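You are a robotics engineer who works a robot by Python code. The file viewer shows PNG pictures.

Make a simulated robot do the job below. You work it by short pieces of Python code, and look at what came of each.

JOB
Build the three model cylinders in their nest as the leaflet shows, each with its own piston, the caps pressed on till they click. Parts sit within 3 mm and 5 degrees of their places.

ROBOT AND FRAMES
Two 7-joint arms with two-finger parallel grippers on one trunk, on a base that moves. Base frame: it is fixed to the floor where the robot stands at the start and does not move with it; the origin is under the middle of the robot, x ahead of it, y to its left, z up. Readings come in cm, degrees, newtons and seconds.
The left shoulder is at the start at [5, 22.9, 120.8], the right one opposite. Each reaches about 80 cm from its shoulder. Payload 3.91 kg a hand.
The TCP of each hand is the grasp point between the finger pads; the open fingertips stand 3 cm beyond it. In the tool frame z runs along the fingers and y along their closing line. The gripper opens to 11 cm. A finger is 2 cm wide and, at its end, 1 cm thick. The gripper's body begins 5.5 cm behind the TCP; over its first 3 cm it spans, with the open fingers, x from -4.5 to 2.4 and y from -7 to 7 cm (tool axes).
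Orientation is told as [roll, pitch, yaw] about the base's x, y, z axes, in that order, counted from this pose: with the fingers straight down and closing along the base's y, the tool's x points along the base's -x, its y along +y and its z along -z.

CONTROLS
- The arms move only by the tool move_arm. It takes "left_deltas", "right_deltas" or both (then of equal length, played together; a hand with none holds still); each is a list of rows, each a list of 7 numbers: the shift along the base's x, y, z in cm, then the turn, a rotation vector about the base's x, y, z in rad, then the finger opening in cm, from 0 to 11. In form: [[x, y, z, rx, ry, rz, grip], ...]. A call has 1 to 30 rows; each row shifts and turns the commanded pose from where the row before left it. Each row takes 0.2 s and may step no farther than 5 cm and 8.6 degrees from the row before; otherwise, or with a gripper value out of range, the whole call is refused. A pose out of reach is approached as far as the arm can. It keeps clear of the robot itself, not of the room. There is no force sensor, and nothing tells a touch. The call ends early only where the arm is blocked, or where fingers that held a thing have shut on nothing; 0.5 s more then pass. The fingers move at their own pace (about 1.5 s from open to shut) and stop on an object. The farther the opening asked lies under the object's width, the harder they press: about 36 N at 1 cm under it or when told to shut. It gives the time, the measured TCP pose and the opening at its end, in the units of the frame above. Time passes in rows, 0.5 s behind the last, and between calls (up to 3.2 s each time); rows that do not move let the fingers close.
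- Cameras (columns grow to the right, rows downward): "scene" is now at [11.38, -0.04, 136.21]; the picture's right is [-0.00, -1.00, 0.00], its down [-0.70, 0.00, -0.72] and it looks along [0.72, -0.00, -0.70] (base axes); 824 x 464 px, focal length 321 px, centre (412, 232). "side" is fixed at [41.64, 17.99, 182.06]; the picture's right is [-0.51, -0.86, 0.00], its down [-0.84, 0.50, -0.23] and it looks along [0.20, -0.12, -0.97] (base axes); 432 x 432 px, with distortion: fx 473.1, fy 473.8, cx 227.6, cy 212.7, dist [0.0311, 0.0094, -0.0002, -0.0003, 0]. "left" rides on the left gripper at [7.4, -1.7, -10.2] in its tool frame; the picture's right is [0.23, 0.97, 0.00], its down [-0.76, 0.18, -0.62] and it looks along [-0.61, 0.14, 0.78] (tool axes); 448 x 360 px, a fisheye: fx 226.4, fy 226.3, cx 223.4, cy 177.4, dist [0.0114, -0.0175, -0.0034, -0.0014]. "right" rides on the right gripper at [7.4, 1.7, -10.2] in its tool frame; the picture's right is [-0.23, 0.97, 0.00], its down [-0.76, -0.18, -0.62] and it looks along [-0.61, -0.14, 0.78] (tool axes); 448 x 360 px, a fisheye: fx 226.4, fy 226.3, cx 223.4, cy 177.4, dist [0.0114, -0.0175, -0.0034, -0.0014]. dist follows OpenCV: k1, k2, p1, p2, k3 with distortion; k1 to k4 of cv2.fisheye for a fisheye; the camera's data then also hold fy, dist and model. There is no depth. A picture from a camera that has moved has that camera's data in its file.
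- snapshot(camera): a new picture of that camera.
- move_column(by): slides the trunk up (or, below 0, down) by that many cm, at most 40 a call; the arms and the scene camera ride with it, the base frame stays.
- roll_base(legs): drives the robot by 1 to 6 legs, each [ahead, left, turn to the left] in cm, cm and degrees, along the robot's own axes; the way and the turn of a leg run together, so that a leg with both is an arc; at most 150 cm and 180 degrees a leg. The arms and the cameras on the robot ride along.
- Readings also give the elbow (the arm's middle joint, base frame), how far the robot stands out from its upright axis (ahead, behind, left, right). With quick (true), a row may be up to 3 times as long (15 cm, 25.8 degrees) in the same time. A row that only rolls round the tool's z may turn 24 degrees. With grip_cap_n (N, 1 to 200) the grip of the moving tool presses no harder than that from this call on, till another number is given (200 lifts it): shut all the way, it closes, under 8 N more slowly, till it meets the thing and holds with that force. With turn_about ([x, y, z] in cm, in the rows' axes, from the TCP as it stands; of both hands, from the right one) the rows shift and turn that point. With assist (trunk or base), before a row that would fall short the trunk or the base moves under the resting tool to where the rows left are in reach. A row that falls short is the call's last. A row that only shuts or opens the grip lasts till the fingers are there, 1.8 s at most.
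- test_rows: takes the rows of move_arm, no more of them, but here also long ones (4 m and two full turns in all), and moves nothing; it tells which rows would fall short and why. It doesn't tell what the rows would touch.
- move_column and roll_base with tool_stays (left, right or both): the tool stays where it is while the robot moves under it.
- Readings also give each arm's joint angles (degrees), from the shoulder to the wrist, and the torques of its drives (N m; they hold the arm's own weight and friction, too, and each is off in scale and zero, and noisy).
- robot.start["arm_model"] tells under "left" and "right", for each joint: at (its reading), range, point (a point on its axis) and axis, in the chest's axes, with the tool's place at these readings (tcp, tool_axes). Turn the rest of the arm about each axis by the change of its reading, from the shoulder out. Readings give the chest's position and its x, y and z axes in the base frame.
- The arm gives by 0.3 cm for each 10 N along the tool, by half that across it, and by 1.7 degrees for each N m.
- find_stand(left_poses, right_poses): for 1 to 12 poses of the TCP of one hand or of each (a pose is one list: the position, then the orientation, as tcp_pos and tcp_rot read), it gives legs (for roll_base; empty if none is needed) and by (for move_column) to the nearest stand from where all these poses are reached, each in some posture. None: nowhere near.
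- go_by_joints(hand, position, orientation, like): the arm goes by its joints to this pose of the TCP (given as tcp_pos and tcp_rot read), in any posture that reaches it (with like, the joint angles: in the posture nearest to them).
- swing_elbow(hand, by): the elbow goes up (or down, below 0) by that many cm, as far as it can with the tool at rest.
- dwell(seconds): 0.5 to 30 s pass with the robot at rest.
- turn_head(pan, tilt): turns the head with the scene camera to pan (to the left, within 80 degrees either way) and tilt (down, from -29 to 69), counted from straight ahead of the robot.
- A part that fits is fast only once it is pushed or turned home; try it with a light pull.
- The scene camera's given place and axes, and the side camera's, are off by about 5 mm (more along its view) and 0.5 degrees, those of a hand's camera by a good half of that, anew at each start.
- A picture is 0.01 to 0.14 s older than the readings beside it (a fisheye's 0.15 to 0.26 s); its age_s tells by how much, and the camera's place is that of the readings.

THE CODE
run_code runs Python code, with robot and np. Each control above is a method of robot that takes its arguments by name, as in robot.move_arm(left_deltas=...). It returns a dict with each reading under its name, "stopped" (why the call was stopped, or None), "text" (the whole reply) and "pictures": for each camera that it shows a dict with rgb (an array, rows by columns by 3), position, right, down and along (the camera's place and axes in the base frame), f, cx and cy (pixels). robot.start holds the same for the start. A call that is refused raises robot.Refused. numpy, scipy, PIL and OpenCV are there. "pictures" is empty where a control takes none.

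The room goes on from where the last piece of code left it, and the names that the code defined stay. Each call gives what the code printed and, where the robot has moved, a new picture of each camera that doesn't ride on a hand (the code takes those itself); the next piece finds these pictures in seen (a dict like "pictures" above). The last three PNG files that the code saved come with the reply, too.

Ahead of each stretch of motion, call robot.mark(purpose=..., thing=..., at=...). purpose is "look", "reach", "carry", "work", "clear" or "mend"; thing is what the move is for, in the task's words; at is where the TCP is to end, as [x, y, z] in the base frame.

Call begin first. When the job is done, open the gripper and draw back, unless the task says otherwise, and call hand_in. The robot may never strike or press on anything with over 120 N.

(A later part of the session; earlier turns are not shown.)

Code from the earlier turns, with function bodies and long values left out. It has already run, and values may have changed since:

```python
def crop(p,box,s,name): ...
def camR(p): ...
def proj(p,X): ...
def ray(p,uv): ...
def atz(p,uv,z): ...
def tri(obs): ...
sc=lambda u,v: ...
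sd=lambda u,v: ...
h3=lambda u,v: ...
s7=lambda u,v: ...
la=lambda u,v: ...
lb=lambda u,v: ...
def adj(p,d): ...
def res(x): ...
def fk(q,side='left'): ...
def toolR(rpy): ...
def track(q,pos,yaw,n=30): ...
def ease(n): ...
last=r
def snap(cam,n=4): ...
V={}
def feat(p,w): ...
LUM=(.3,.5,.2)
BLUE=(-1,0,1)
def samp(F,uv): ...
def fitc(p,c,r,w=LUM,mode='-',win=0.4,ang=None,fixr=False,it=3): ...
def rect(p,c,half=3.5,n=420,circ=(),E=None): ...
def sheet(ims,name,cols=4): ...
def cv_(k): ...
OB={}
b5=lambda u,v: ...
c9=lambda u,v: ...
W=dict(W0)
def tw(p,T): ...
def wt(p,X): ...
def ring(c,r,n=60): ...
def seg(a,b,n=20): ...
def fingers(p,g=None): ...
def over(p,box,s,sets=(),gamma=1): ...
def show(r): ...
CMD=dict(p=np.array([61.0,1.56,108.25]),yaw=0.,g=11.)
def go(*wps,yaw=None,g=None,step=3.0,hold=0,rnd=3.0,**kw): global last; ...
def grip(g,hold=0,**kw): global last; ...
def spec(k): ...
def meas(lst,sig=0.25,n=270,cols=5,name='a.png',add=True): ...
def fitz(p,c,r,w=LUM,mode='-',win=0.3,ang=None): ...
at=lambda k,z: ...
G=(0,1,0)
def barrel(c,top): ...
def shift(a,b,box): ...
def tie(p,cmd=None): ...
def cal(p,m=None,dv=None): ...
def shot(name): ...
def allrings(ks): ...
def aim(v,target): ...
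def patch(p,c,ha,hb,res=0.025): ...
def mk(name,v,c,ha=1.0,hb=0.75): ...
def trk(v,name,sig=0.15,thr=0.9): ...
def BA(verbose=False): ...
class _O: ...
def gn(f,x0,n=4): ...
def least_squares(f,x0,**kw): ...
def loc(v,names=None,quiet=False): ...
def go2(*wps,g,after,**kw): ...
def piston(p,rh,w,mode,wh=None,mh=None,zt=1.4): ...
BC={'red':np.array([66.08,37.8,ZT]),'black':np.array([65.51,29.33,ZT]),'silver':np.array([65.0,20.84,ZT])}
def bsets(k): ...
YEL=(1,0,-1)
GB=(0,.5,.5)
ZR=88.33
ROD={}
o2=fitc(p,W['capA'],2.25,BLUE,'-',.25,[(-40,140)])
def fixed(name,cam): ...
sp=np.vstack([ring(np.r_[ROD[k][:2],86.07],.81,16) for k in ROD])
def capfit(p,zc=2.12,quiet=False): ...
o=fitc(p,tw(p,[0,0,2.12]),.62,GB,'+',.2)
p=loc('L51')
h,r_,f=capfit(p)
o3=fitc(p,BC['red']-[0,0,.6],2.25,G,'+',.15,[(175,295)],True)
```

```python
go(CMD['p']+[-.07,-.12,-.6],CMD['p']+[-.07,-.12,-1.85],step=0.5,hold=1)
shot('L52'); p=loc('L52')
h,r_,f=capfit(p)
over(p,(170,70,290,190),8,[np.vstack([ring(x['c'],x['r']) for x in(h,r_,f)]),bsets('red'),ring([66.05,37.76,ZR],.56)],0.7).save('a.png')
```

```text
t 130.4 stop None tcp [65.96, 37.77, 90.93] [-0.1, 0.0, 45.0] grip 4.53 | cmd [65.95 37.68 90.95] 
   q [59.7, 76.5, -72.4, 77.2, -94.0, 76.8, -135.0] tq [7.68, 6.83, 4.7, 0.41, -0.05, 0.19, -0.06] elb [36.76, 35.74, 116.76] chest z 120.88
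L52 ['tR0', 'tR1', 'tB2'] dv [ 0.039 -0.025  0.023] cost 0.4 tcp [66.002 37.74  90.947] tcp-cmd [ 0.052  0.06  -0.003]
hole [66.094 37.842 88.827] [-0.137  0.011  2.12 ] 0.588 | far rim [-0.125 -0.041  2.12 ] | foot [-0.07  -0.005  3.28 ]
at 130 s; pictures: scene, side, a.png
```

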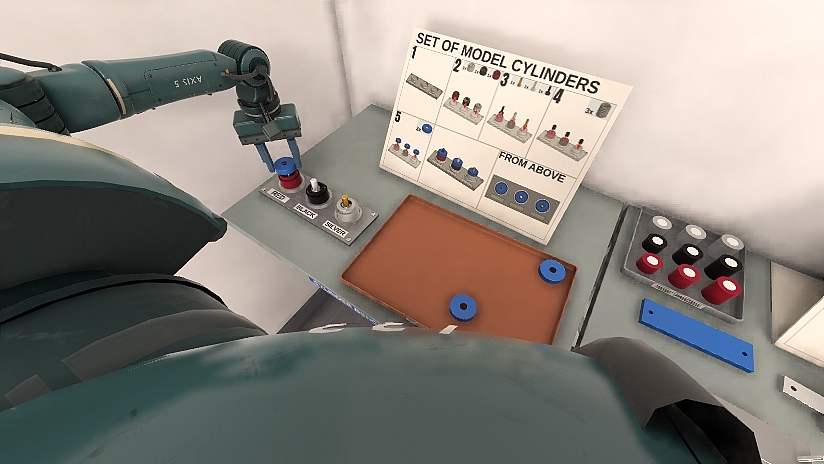

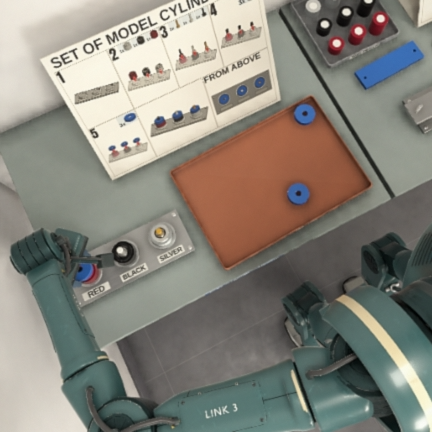

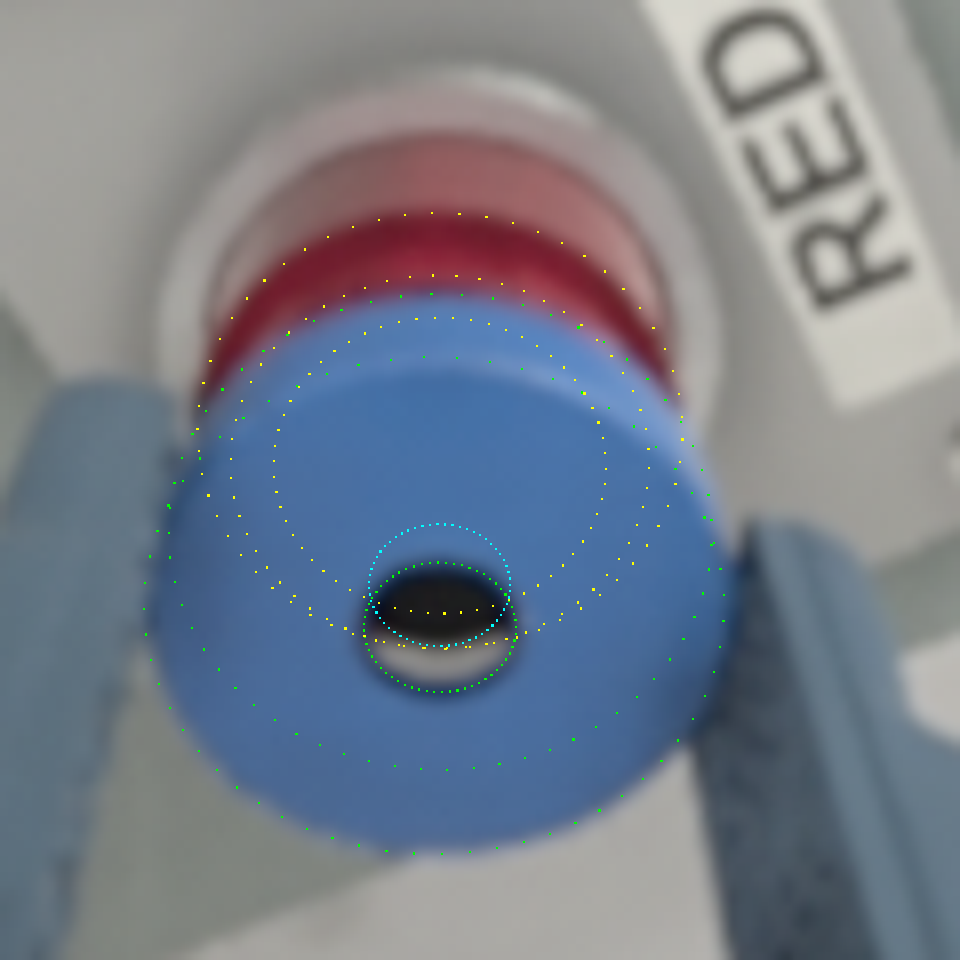

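```python
go(CMD['p']+[-.02,-.035,-.15],CMD['p']+[-.02,-.035,-1.6],step=0.35,hold=1)
shot('L53'); p=loc('L53')
h,r_,f=capfit(p)
over(p,(170,70,290,190),8,[np.vstack([ring(x['c'],x['r']) for x in(r_,f)]),bsets('red'),ring([66.05,37.76,ZR],.56)],0.7).save('a.png')
```

```text
t 131.8 stop None tcp [66.0, 37.75, 89.28] [-0.1, 0.0, 45.2] grip 4.53 | cmd [65.93  37.645 89.35 ] 
   q [58.1, 75.7, -73.0, 76.1, -94.0, 74.5, -135.3] tq [7.64, 6.75, 4.33, 0.2, -0.09, 0.17, -0.11] elb [37.08, 35.77, 116.4] chest z 120.88
L53 ['tR0', 'tR1', 'tB2'] dv [-0.023 -0.007  0.043] cost 0.4 tcp [65.957 37.735 89.35 ] tcp-cmd [0.027 0.09  0.   ]
hole [66.077 37.897 87.23 ] [-0.199  0.034  2.12 ] 0.641 | far rim [-0.135 -0.015  2.12 ] | foot [-0.064 -0.007  3.28 ]
at 132 s; pictures: scene, side, a.png
```

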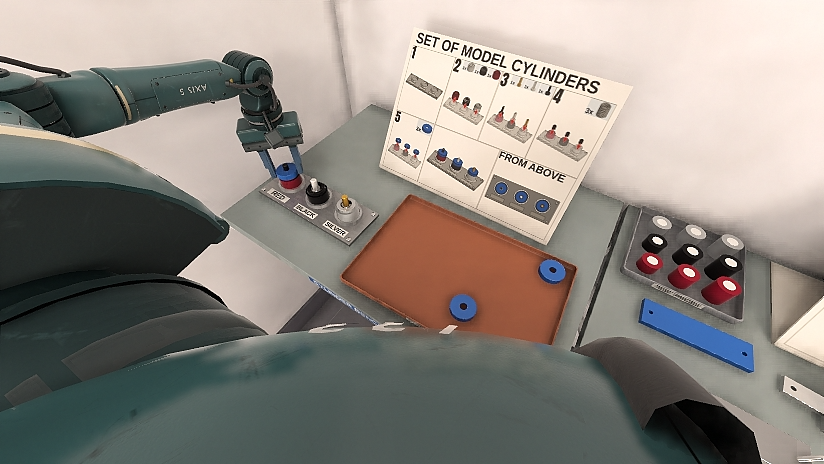

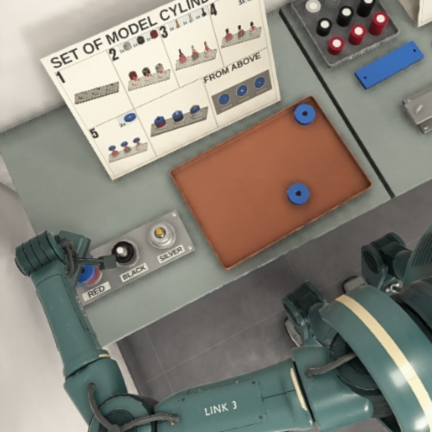

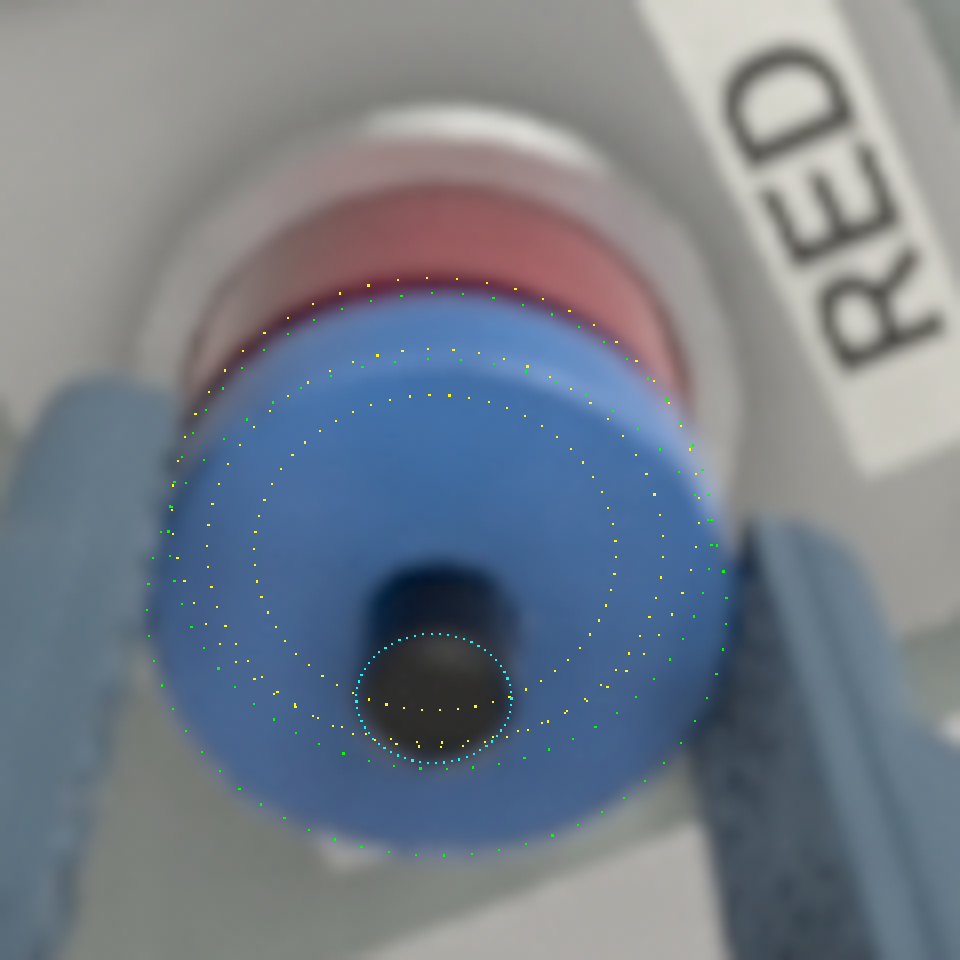

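```python
def force(r,r0):
    pp,R,P,A=fk(r['left_joint angles']); J=np.cross(A,pp+R@[0,0,2.6]-P)/100
    dt=np.array(r['left_joint torques'])-np.array(r0['left_joint torques']); w=1/np.array([.35,.5,.25,.25,.07,.07,.05])
    return -np.linalg.lstsq(J*w[:,None],dt*w,rcond=None)[0]
r0=last
robot.mark(purpose='work',thing='first cap, pressed on till it clicks',at=[66.0,37.72,88.85])
go(CMD['p']+[.03,-.02,-1.1],step=0.25,hold=1)
print('F',force(last,r0))
shot('L54'); p=loc('L54')
h,r_,f=capfit(p)
over(p,(170,70,290,190),8,[np.vstack([ring(x['c'],x['r']) for x in(r_,)]),ring(BC['red']-[0,0,.6],2.25),ring([66.05,37.76,ZR],.56)],0.7).save('a.png')
over(fixed('S3','scene'),(260,140,330,205),12,[]).save('b.png')
```

```text
t 133.0 stop None tcp [66.0, 37.67, 88.95] [-0.2, -0.2, 45.1] grip 4.53 | cmd [65.96  37.625 88.25 ] 
   q [61.1, 75.5, -77.6, 75.3, -92.9, 73.0, -135.5] tq [3.72, 3.63, 1.46, 0.11, 0.03, -0.23, -0.11] elb [37.42, 35.67, 116.48] chest z 120.93
F [-1.946  0.515 12.193]
L54 ['tR0', 'tR1', 'tB2'] dv [-0.002  0.013 -0.086] cost 1.2 tcp [65.983 37.676 88.896] tcp-cmd [0.023 0.051 0.646]
hole [66.153 37.85  86.776] [-0.236  0.009  2.121] 0.679 | far rim [-0.133 -0.013  2.121] | foot [-0.093  0.01   3.28 ]
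at 133 s; pictures: scene, side, a.png, b.png
```

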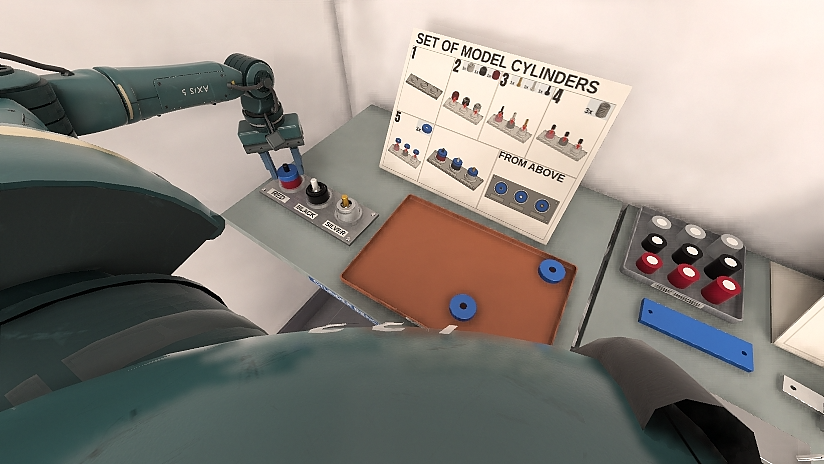

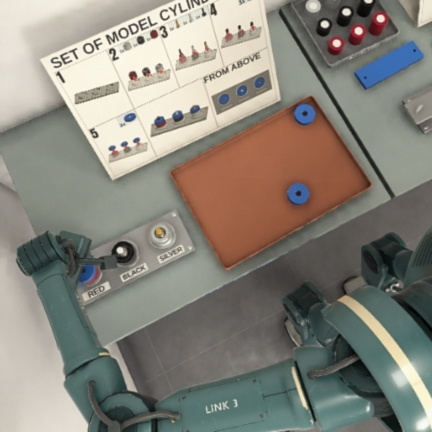

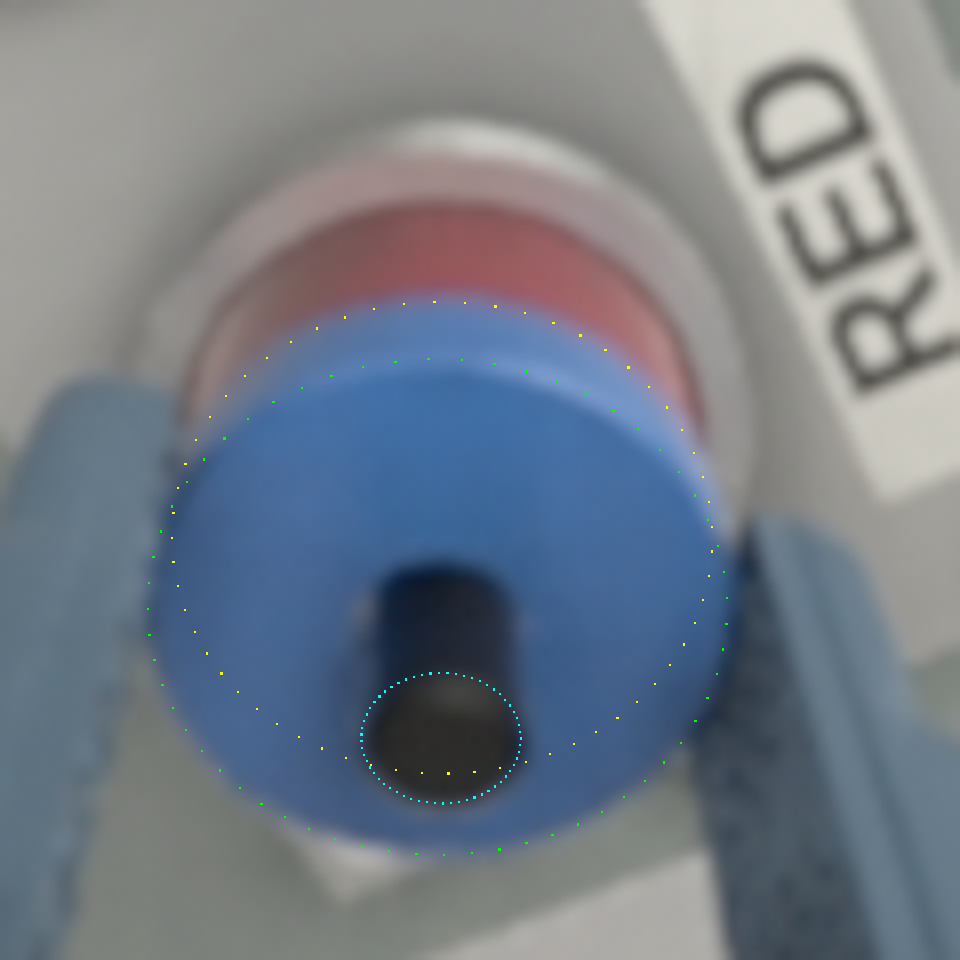

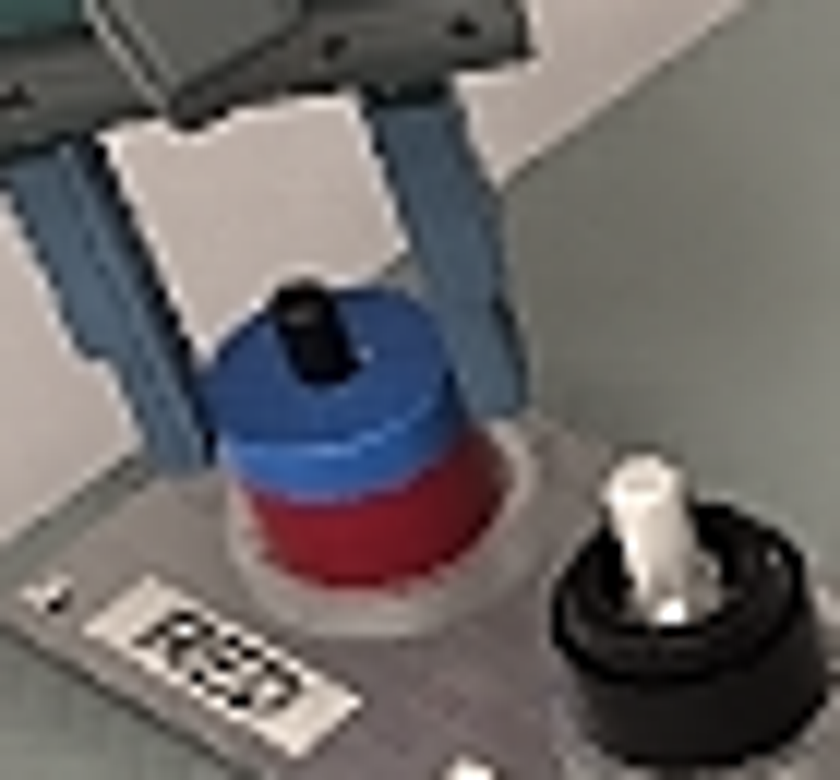

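```python
go(CMD['p']+[0,0,-.6],step=0.2,hold=1)
print('F',force(last,r0))
shot('L55'); p=loc('L55')
h,r_,f=capfit(p)
print('label shift',shift(V['L54'],V['L55'],(255,60,300,130)),'rod',shift(V['L54'],V['L55'],(210,152,240,174)),'ring',shift(V['L54'],V['L55'],(205,80,250,100)),'cap edge',shift(V['L54'],V['L55'],(200,102,250,122)))
over(p,(170,70,290,190),8,[np.vstack([ring(x['c'],x['r']) for x in(r_,)]),ring(BC['red']-[0,0,.6],2.25),ring([66.05,37.76,ZR],.56)],0.7).save('a.png')
over(fixed('S4','scene'),(260,140,330,205),12,[]).save('b.png')
```

```text
t 134.1 stop None tcp [66.02, 37.67, 88.94] [-0.3, -0.3, 45.1] grip 4.53 | cmd [65.96  37.625 87.65 ] 
   q [61.0, 75.3, -77.5, 75.1, -93.0, 72.8, -135.5] tq [1.54, 2.02, -0.34, 0.56, -0.01, -0.64, -0.08] elb [37.9, 35.63, 116.5] chest z 120.85
F [-3.907  0.546 20.021]
L55 ['tR0', 'tR1', 'tB2'] dv [-0.009  0.02  -0.061] cost 0.8 tcp [66.004 37.674 88.874] tcp-cmd [0.044 0.049 1.224]
hole [66.213 37.876 86.754] [-0.278  0.003  2.122] 0.687 | far rim [-0.136 -0.018  2.121] | foot [-0.088  0.007  3.281]
label shift [ 0.398 -0.192] rod [ 0.12  -0.059] ring [ 0.783 -0.218] cap edge [-0.099 -0.059]
at 134 s; pictures: scene, side, a.png, b.png
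```

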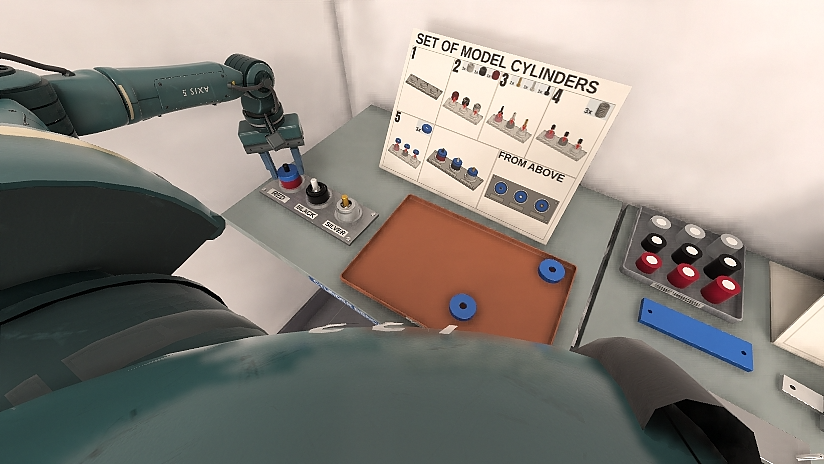

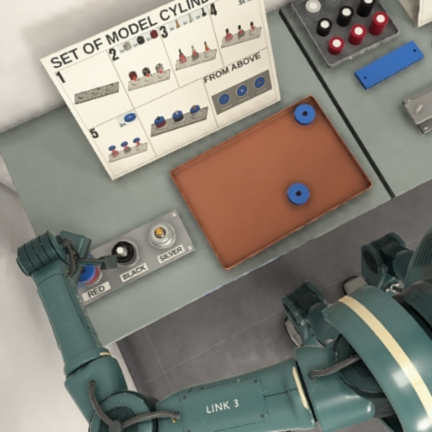

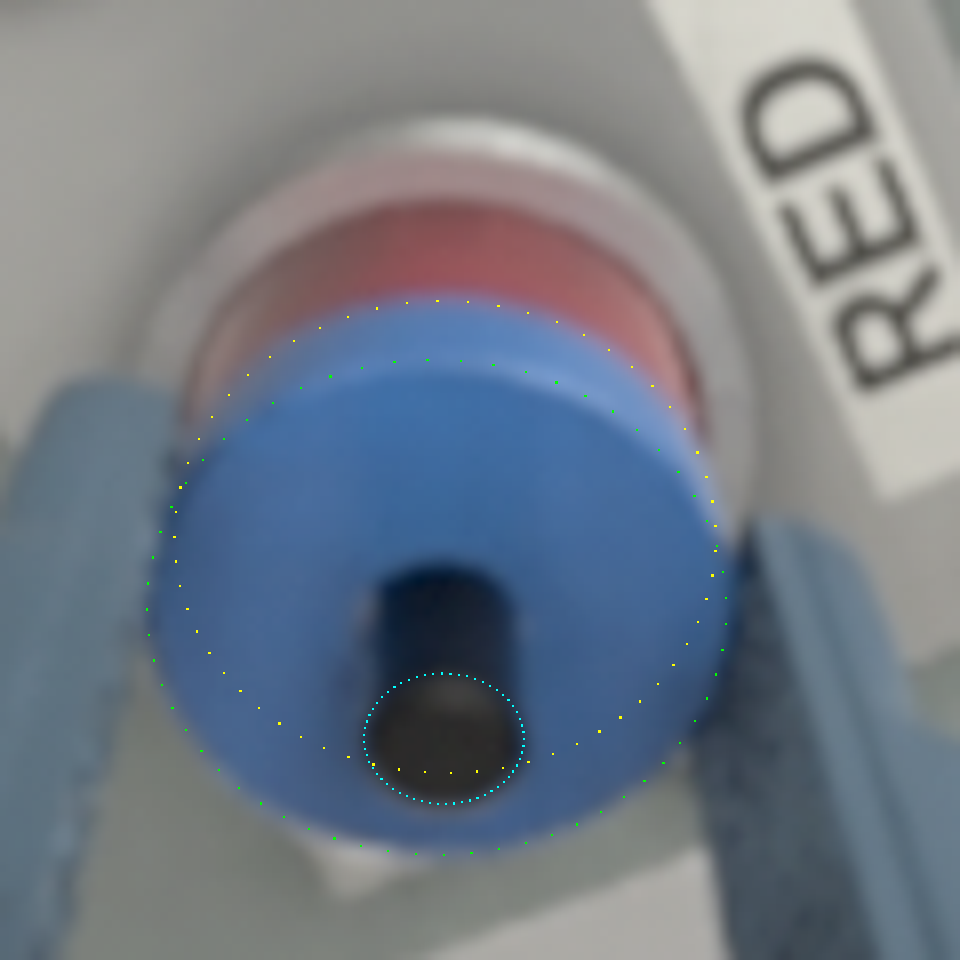

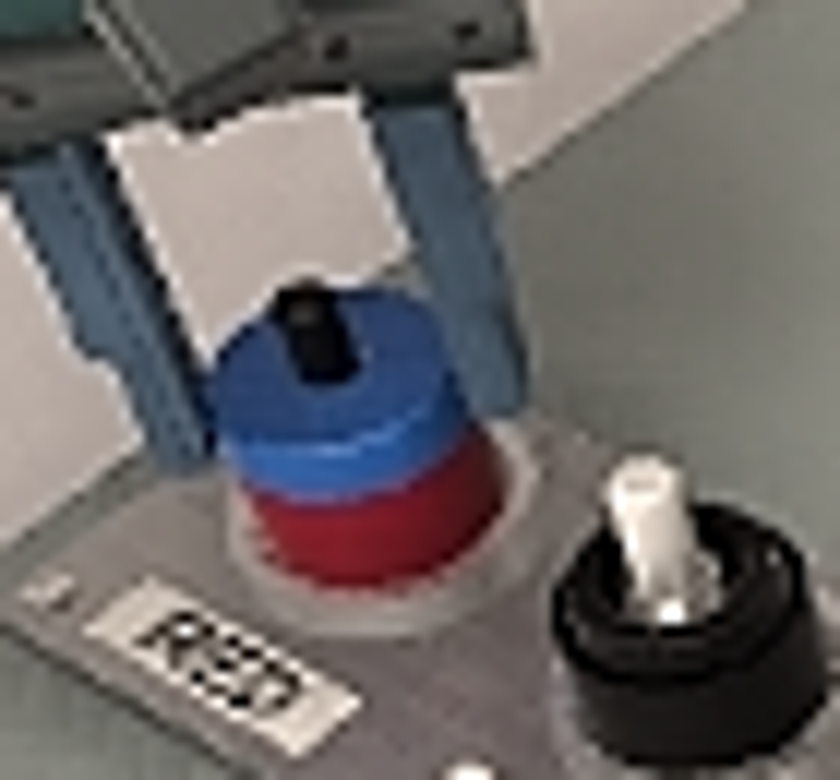

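```python
robot.mark(purpose='work',thing='first cap, light pull to check the click',at=[66.0,37.7,89.35])
go([CMD['p'][0],CMD['p'][1],89.35],step=0.45,hold=2)
print('F',force(last,r0))
shot('L56'); p=loc('L56')
h,r_,f=capfit(p)
print('label shift',shift(V['L55'],V['L56'],(255,60,300,130)),'rod',shift(V['L55'],V['L56'],(210,152,240,174)))
sheet([over(cv_(v),(180,75,275,185),5,[],0.7) for v in('L53','L55','L56')],'a.png')
sheet([over(V['S4'],(260,140,330,205),9,[]),over(fixed('S5','scene'),(260,140,330,205),9,[])],'b.png')
```

```text
t 135.4 stop None tcp [66.02, 37.67, 89.23] [-0.1, 0.0, 45.0] grip 4.53 | cmd [65.96  37.625 89.35 ] 
   q [61.5, 75.9, -77.1, 76.1, -93.1, 73.9, -135.2] tq [8.35, 7.13, 4.79, 0.22, 0.19, 0.27, -0.15] elb [37.37, 35.59, 116.5] chest z 120.81
F [ 0.551  1.029 -2.258]
L56 ['tR0', 'tR1', 'tB2'] dv [ 0.024 -0.009 -0.013] cost 0.2 tcp [66.029 37.673 89.256] tcp-cmd [ 0.069  0.048 -0.094]
hole [66.199 37.839 87.136] [-0.237  0.001  2.12 ] 0.669 | far rim [-0.125 -0.017  2.12 ] | foot [-0.093  0.008  3.28 ]
label shift [-1.149 -1.446] rod [-0.066 -0.071]
at 135 s; pictures: scene, side, a.png, b.png
```

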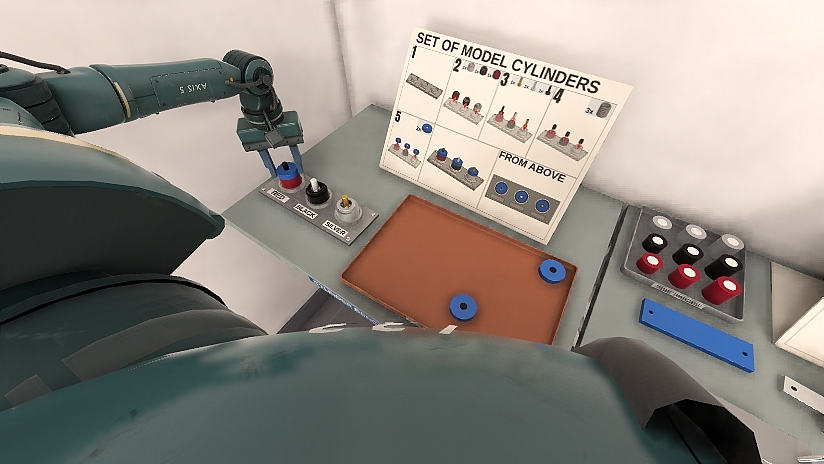

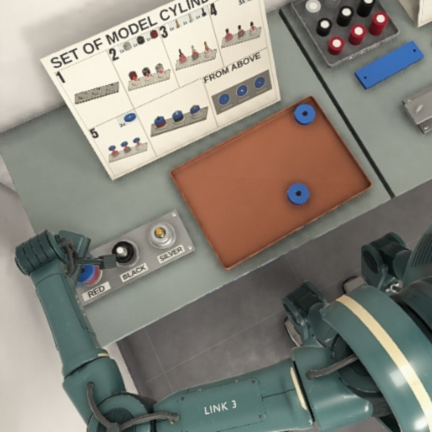

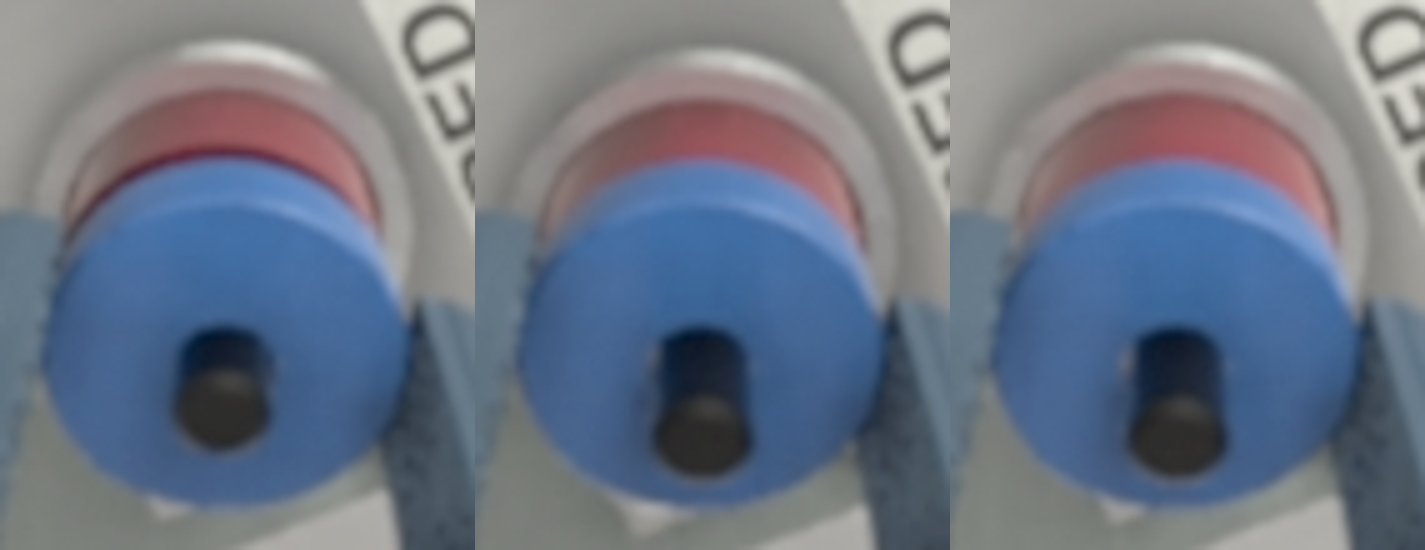

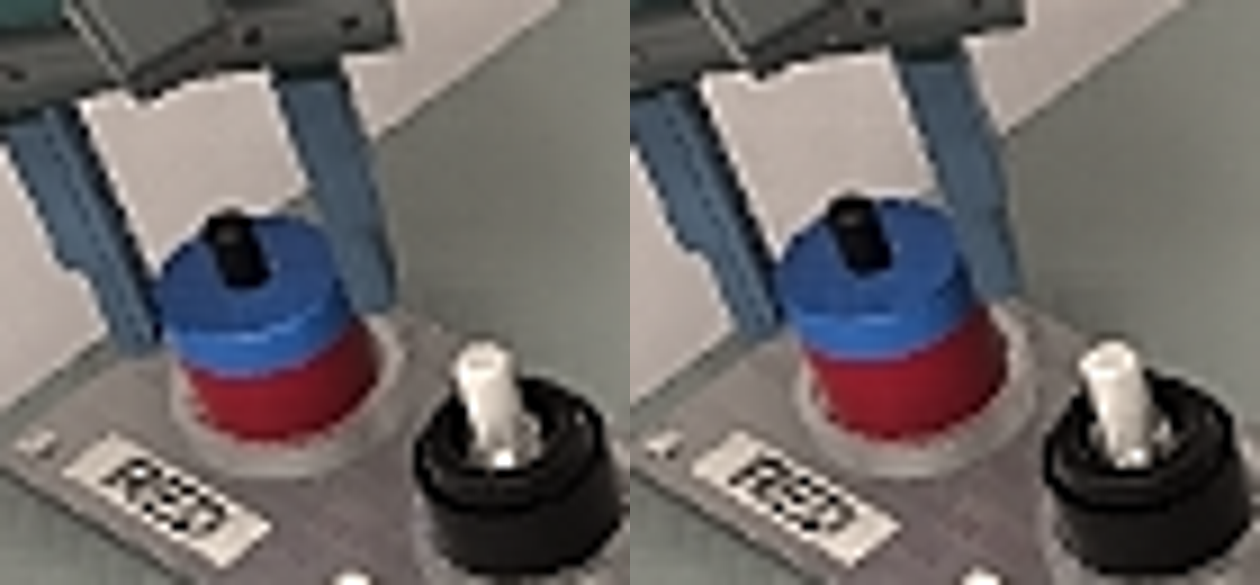

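```python
go([CMD['p'][0],CMD['p'][1],88.82],step=0.25)
robot.mark(purpose='clear',thing='red cylinder',at=list(CMD['p']+[0,0,5.5]))
grip(6.0)
shot('L57'); p=loc('L57')
o=fitc(p,np.r_[BC['red'][:2],86.76],2.27,BLUE,'-',.25,[(-30,130)]); print('cap on red',o['c'],o['r'])
c=W['capB']; t=c+[-.04,-.05,0]; print(c)
robot.mark(purpose='reach',thing='second cap',at=[c[0],c[1],85.5])
go(CMD['p']+[0,0,6],[t[0],t[1],93.5],[t[0],t[1],87.5],step=2.9,hold=1)
```

```text
t 136.3 stop None tcp [66.0, 37.71, 88.89] [-0.1, -0.1, 45.0] grip 4.53 | cmd [65.96  37.625 88.82 ] 
   q [61.0, 75.6, -77.2, 75.7, -93.1, 73.2, -135.3] tq [7.27, 6.39, 3.79, 0.56, -0.08, 0.14, -0.11] elb [37.13, 35.15, 116.33] chest z 120.82
t 136.8 stop None tcp [65.99, 37.65, 88.76] [-0.1, -0.2, 45.0] grip 5.98 | cmd [65.96  37.625 88.82 ] 
   q [60.9, 75.6, -77.3, 75.8, -93.1, 73.0, -135.2] tq [8.13, 6.09, 4.33, -0.11, 0.07, 0.26, -0.16] elb [37.13, 35.15, 116.33] chest z 120.81
L57 ['tR0', 'tR1', 'tB2'] dv [ 0.042  0.033 -0.014] cost 0.5 tcp [66.02  37.68  88.762] tcp-cmd [ 0.06   0.055 -0.058]
cap on red [66.08  37.729 86.76 ] 2.2765293165337797
[58.044 -8.918 83.406]
t 141.2 stop None tcp [58.06, -9.0, 87.64] [-0.1, -0.1, 45.0] grip 5.98 | cmd [58.004 -8.968 87.5  ] 
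   q [61.1, 31.7, -86.8, 115.7, -117.5, 89.7, -51.6] tq [10.12, 1.05, 4.21, 2.7, -0.03, 0.15, -0.12] elb [52.65, 20.45, 107.82] chest z 120.81
at 141 s; pictures: scene, side
```

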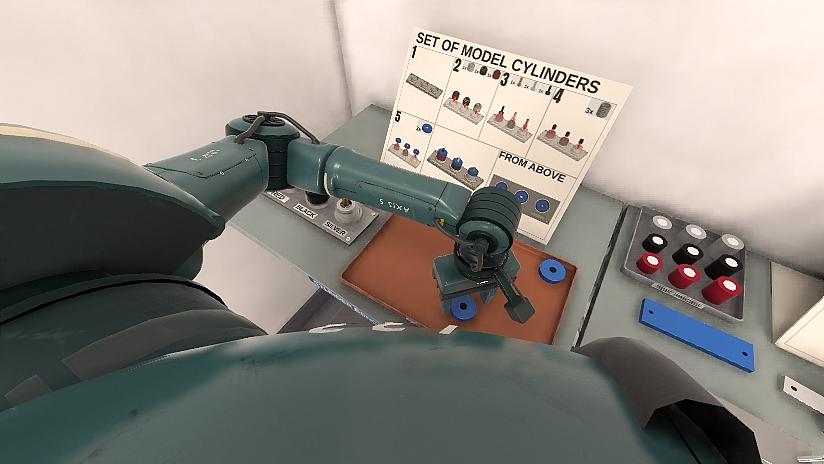

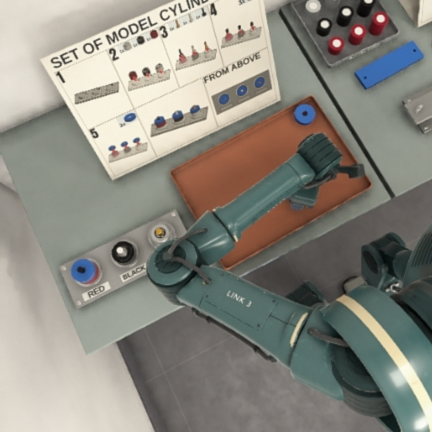

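```python
p=shot('L58')
o=fitc(p,W['capB'],.6,GB,'+',.25); print('hole',o['c'],o['r'],wt(p,o['c']),p['tcp']-CMD['p'])
d=(o['c']-p['tcp'])[:2]; print(d); assert np.abs(d).max()<.35
go(CMD['p']+[d[0],d[1],-1.98],step=0.8)
grip(3.0)
p=shot('L59'); h,r_,f=capfit(p)
o=fitc(p,tw(p,[0,0,2.12]),.62,GB,'+',.2); print('hole by brightness',wt(p,o['c']),o['r'])
over(p,(160,80,300,200),5,[np.vstack([ring(x['c'],x['r']) for x in(h,r_,f)]),fingers(p)]).save('a.png')
assert 4.2<last['left_grip_width']<4.7
off=((r_['c']+f['c']+o['c'])/3-p['tcp'])[:2]
t=ROD['black'][:2]-off-[.05,.05]; print(off,t)
robot.mark(purpose='carry',thing='second cap',at=[t[0],t[1],88.88])
go(CMD['p']+[0,0,9],[t[0],t[1],94.7],[t[0],t[1],92.4],step=2.7,hold=1)
```

```text
hole [57.996 -8.933 83.406] 0.6051522461016006 [0.    0.07  4.231] [ 0.03  -0.019  0.137]
[-0.039  0.054]
t 142.3 stop None tcp [58.17, -8.84, 85.42] [-0.1, -0.2, 45.0] grip 5.98 | cmd [57.966 -8.914 85.52 ] 
   q [59.3, 31.6, -88.3, 113.8, -119.9, 87.4, -52.5] tq [9.41, 0.81, 3.82, 2.79, -0.11, 0.25, -0.08] elb [52.41, 20.3, 106.64] chest z 120.81
t 143.0 stop None tcp [58.13, -8.86, 85.43] [-0.1, -0.2, 45.0] grip 4.46 | cmd [57.966 -8.914 85.52 ] 
   q [59.3, 31.6, -88.3, 113.9, -119.9, 87.4, -52.5] tq [10.14, -0.22, 3.93, 2.75, 0.01, 0.18, -0.1] elb [52.41, 20.3, 106.64] chest z 120.81
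hole [58.097 -8.854 83.348] [0.012 0.009 2.12 ] 0.59 | far rim [ 0.011 -0.013  2.12 ] | foot [ 0.073 -0.008  3.28 ]
hole by brightness [-0.006  0.013  2.12 ] 0.6093110626700731
[-0.008 -0.017] [65.438 29.317]
t 147.5 stop None tcp [65.48, 29.23, 92.43] [-0.1, -0.2, 45.0] grip 4.45 | cmd [65.438 29.317 92.4  ] 
   q [61.5, 77.2, -73.3, 94.1, -97.1, 79.1, -118.4] tq [8.48, 5.22, 4.98, 0.6, 0.0, 0.29, -0.08] elb [36.6, 35.81, 117.09] chest z 120.81
at 147 s; pictures: scene, side, a.png
```

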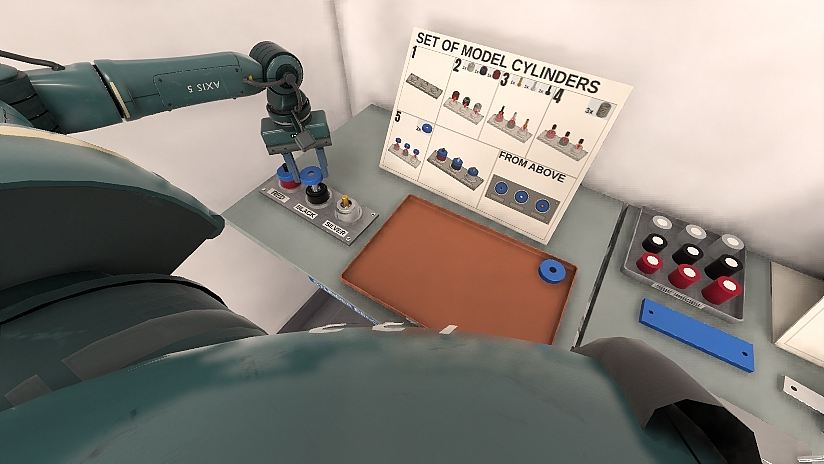

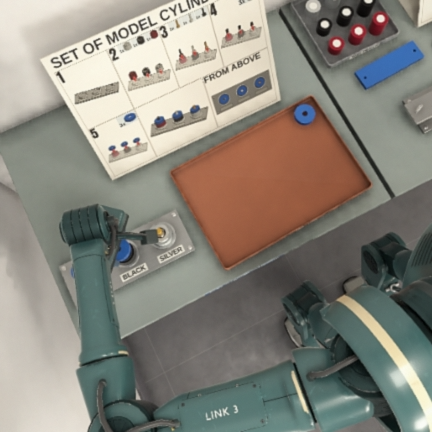

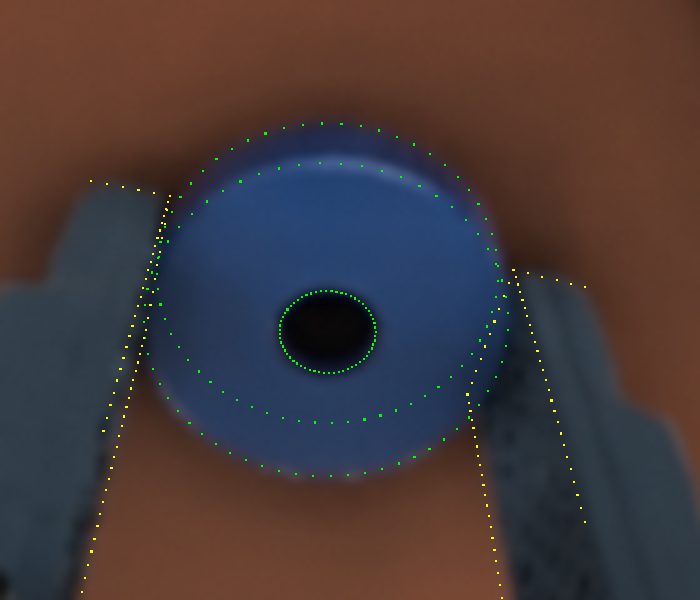

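```python
shot('L60'); p=loc('L60')
h,r_,f=capfit(p); print((r_['c']+f['c'])/2)
o3=fitc(p,BC['black']-[0,0,.6],2.25,G,'+',.15,[(175,295)],True); print('shoulder',o3['c'],o3['r'])
q=cv_('L51'); o5=fitc(q,ROD['black'],.6,LUM,'-',.2,[(-110,110)]); print('white rod from above',o5['c'],o5['r'])
q=cv_('L43'); o5=fitc(q,ROD['black'],.6,LUM,'-',.15,[(-30,140)]); print('white rod L43',o5['c'],o5['r'])
o5=fitc(p,ROD['silver'],.58,YEL,'-',.2,[(-110,110)]); print('brass rod from above',o5['c'],o5['r'])
over(p,(120,0,310,200),6,[np.vstack([ring(x['c'],x['r']) for x in(h,r_,f)]),bsets('black'),ring(ROD['black'],.56),ring(ROD['silver'],.56)],0.8).save('a.png')
```

```text
L60 ['tR0', 'tR1', 'tB0', 'tB1', 'tB2', 'tS2'] dv [ 0.01   0.085 -0.114] cost 2.6 tcp [65.454 29.344 92.31 ] tcp-cmd [ 0.016  0.026 -0.09 ]
hole [65.42  29.328 90.19 ] [0.042 0.015 2.12 ] 0.608 | far rim [0.024 0.012 2.12 ] | foot [ 0.106 -0.014  3.28 ]
[65.418 29.301 89.61 ]
shoulder [65.516 29.3   85.57 ] 2.25
white rod from above [65.489 29.354 88.33 ] 0.6230163546332336
white rod L43 [65.504 29.278 88.33 ] 0.5987273814138672
brass rod from above [64.929 20.872 88.33 ] 0.5931792645253322
at 147 s; pictures: a.png
```

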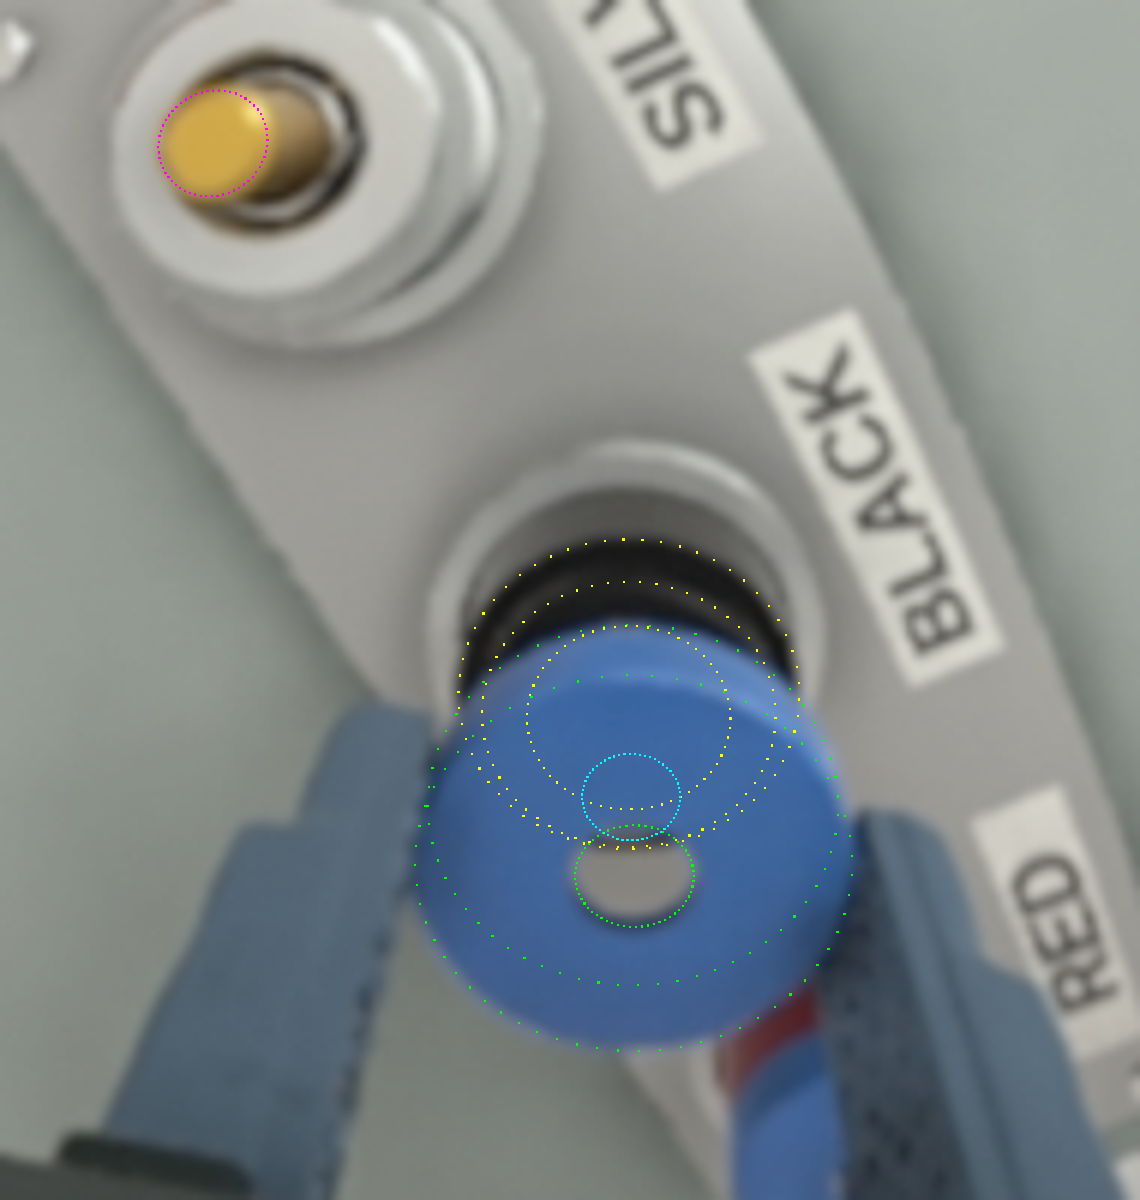

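```python
r0=last
go(CMD['p']+[.07,0,-.6],CMD['p']+[.07,0,-2.6],step=0.4,hold=1)
print('F',force(last,r0))
shot('L61'); p=loc('L61')
h,r_,f=capfit(p); print((r_['c']+f['c'])/2)
over(p,(170,70,290,190),7,[np.vstack([ring(x['c'],x['r']) for x in(r_,f)]),ring(BC['black']-[0,0,.6],2.25),ring(ROD['black'],.56)],0.7).save('a.png')
```

```text
t 149.2 stop None tcp [65.57, 29.45, 89.81] [-0.1, -0.2, 45.0] grip 4.45 | cmd [65.508 29.317 89.8  ] 
   q [59.0, 75.8, -74.5, 92.1, -98.1, 75.6, -118.7] tq [7.51, 5.85, 4.64, 0.53, -0.03, 0.19, -0.08] elb [37.31, 35.22, 116.33] chest z 120.81
F [-0.372 -0.147  1.922]
L61 ['tR0', 'tR1', 'tB0', 'tB1', 'tB2', 'tS2'] dv [ 0.    -0.089 -0.078] cost 1.7 tcp [65.551 29.367 89.739] tcp-cmd [ 0.043  0.05  -0.061]
hole [65.635 29.525 87.619] [-0.164  0.054  2.121] 0.778 | far rim [ 0.029 -0.022  2.12 ] | foot [ 0.12 -0.    3.28]
[65.515 29.311 87.039]
at 149 s; pictures: scene, side, a.png
```

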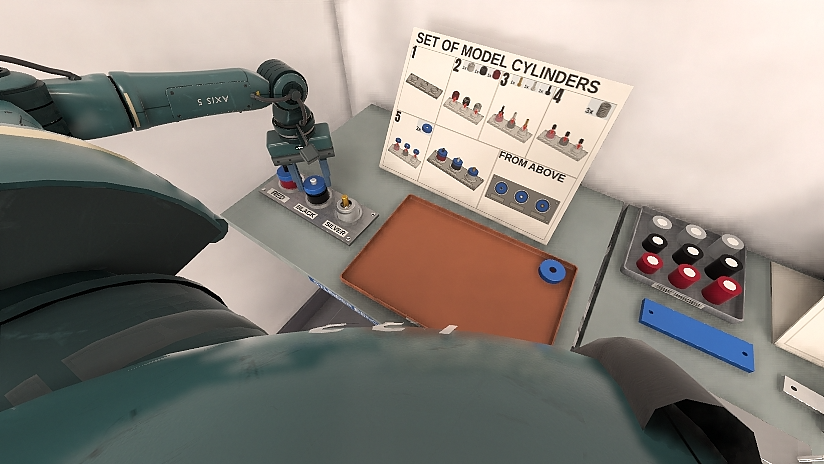

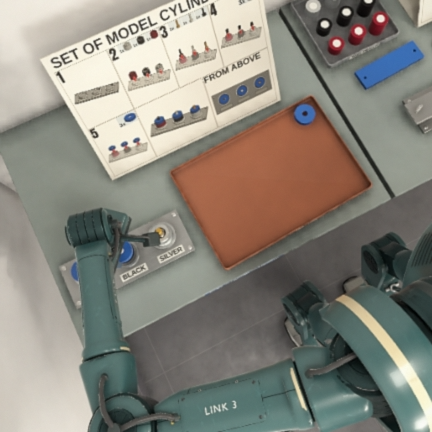

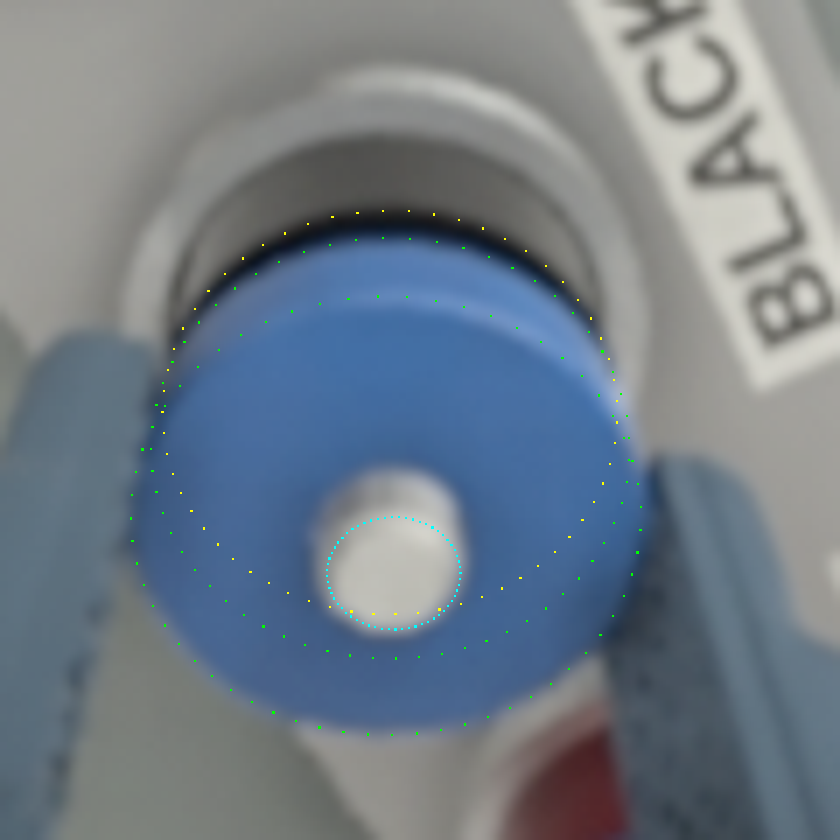

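```python
r0=last
robot.mark(purpose='work',thing='second cap, pressed on till it clicks',at=[65.55,29.37,88.88])
go([CMD['p'][0]-.01,CMD['p'][1],87.7],step=0.28,hold=1)
print('F',force(last,r0))
shot('L62'); p=loc('L62'); h,r_,f=capfit(p)
assert p['tcp'][2]<89.05
robot.mark(purpose='work',thing='second cap, light pull to check the click',at=[65.55,29.37,89.3])
go([CMD['p'][0],CMD['p'][1],89.38],step=0.45,hold=2)
shot('L63'); p=loc('L63'); h,r_,f=capfit(p)
print('label shift',shift(V['L62'],V['L63'],(255,60,300,130)),'rod',shift(V['L62'],V['L63'],(210,152,240,174)))
sheet([over(cv_(v),(180,75,275,185),5,[],0.7) for v in('L61','L62','L63')],'a.png')
over(fixed('S6','scene'),(265,150,365,230),10,[],0.8).save('b.png')
```

```text
t 151.1 stop None tcp [65.54, 29.34, 88.86] [-0.1, -0.2, 45.0] grip 4.45 | cmd [65.498 29.317 87.7  ] 
   q [58.0, 74.9, -74.7, 90.7, -98.4, 74.4, -119.1] tq [1.87, 3.09, -0.68, -0.67, -0.71, -1.04, -0.09] elb [37.19, 35.26, 115.95] chest z 120.8
F [-6.254 -1.459 22.299]
L62 ['tR0', 'tR1', 'tB0', 'tB1', 'tB2', 'tS2'] dv [ 0.019 -0.023 -0.027] cost 0.2 tcp [65.553 29.327 88.855] tcp-cmd [0.055 0.01  1.155]
hole [65.542 29.371 86.735] [-0.016  0.042  2.12 ] 0.674 | far rim [ 0.041 -0.009  2.12 ] | foot [0.084 0.006 3.28 ]
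t 152.4 stop None tcp [65.45, 29.34, 89.21] [-0.1, -0.1, 45.0] grip 4.45 | cmd [65.498 29.317 89.38 ] 
   q [58.3, 75.5, -74.3, 91.8, -98.4, 75.1, -118.7] tq [8.4, 6.29, 5.13, 0.48, 0.0, 0.19, -0.19] elb [37.27, 35.44, 116.22] chest z 120.87
L63 ['tR0', 'tR1', 'tB0', 'tB1', 'tB2', 'tS2'] dv [ 0.082 -0.027  0.01 ] cost 0.9 tcp [65.547 29.332 89.269] tcp-cmd [ 0.049  0.014 -0.111]
hole [65.555 29.388 87.149] [-0.04   0.039  2.12 ] 0.697 | far rim [ 0.035 -0.008  2.12 ] | foot [0.087 0.008 3.28 ]
label shift [-1.168 -1.614] rod [0.102 0.027]
at 152 s; pictures: scene, side, a.png, b.png
```

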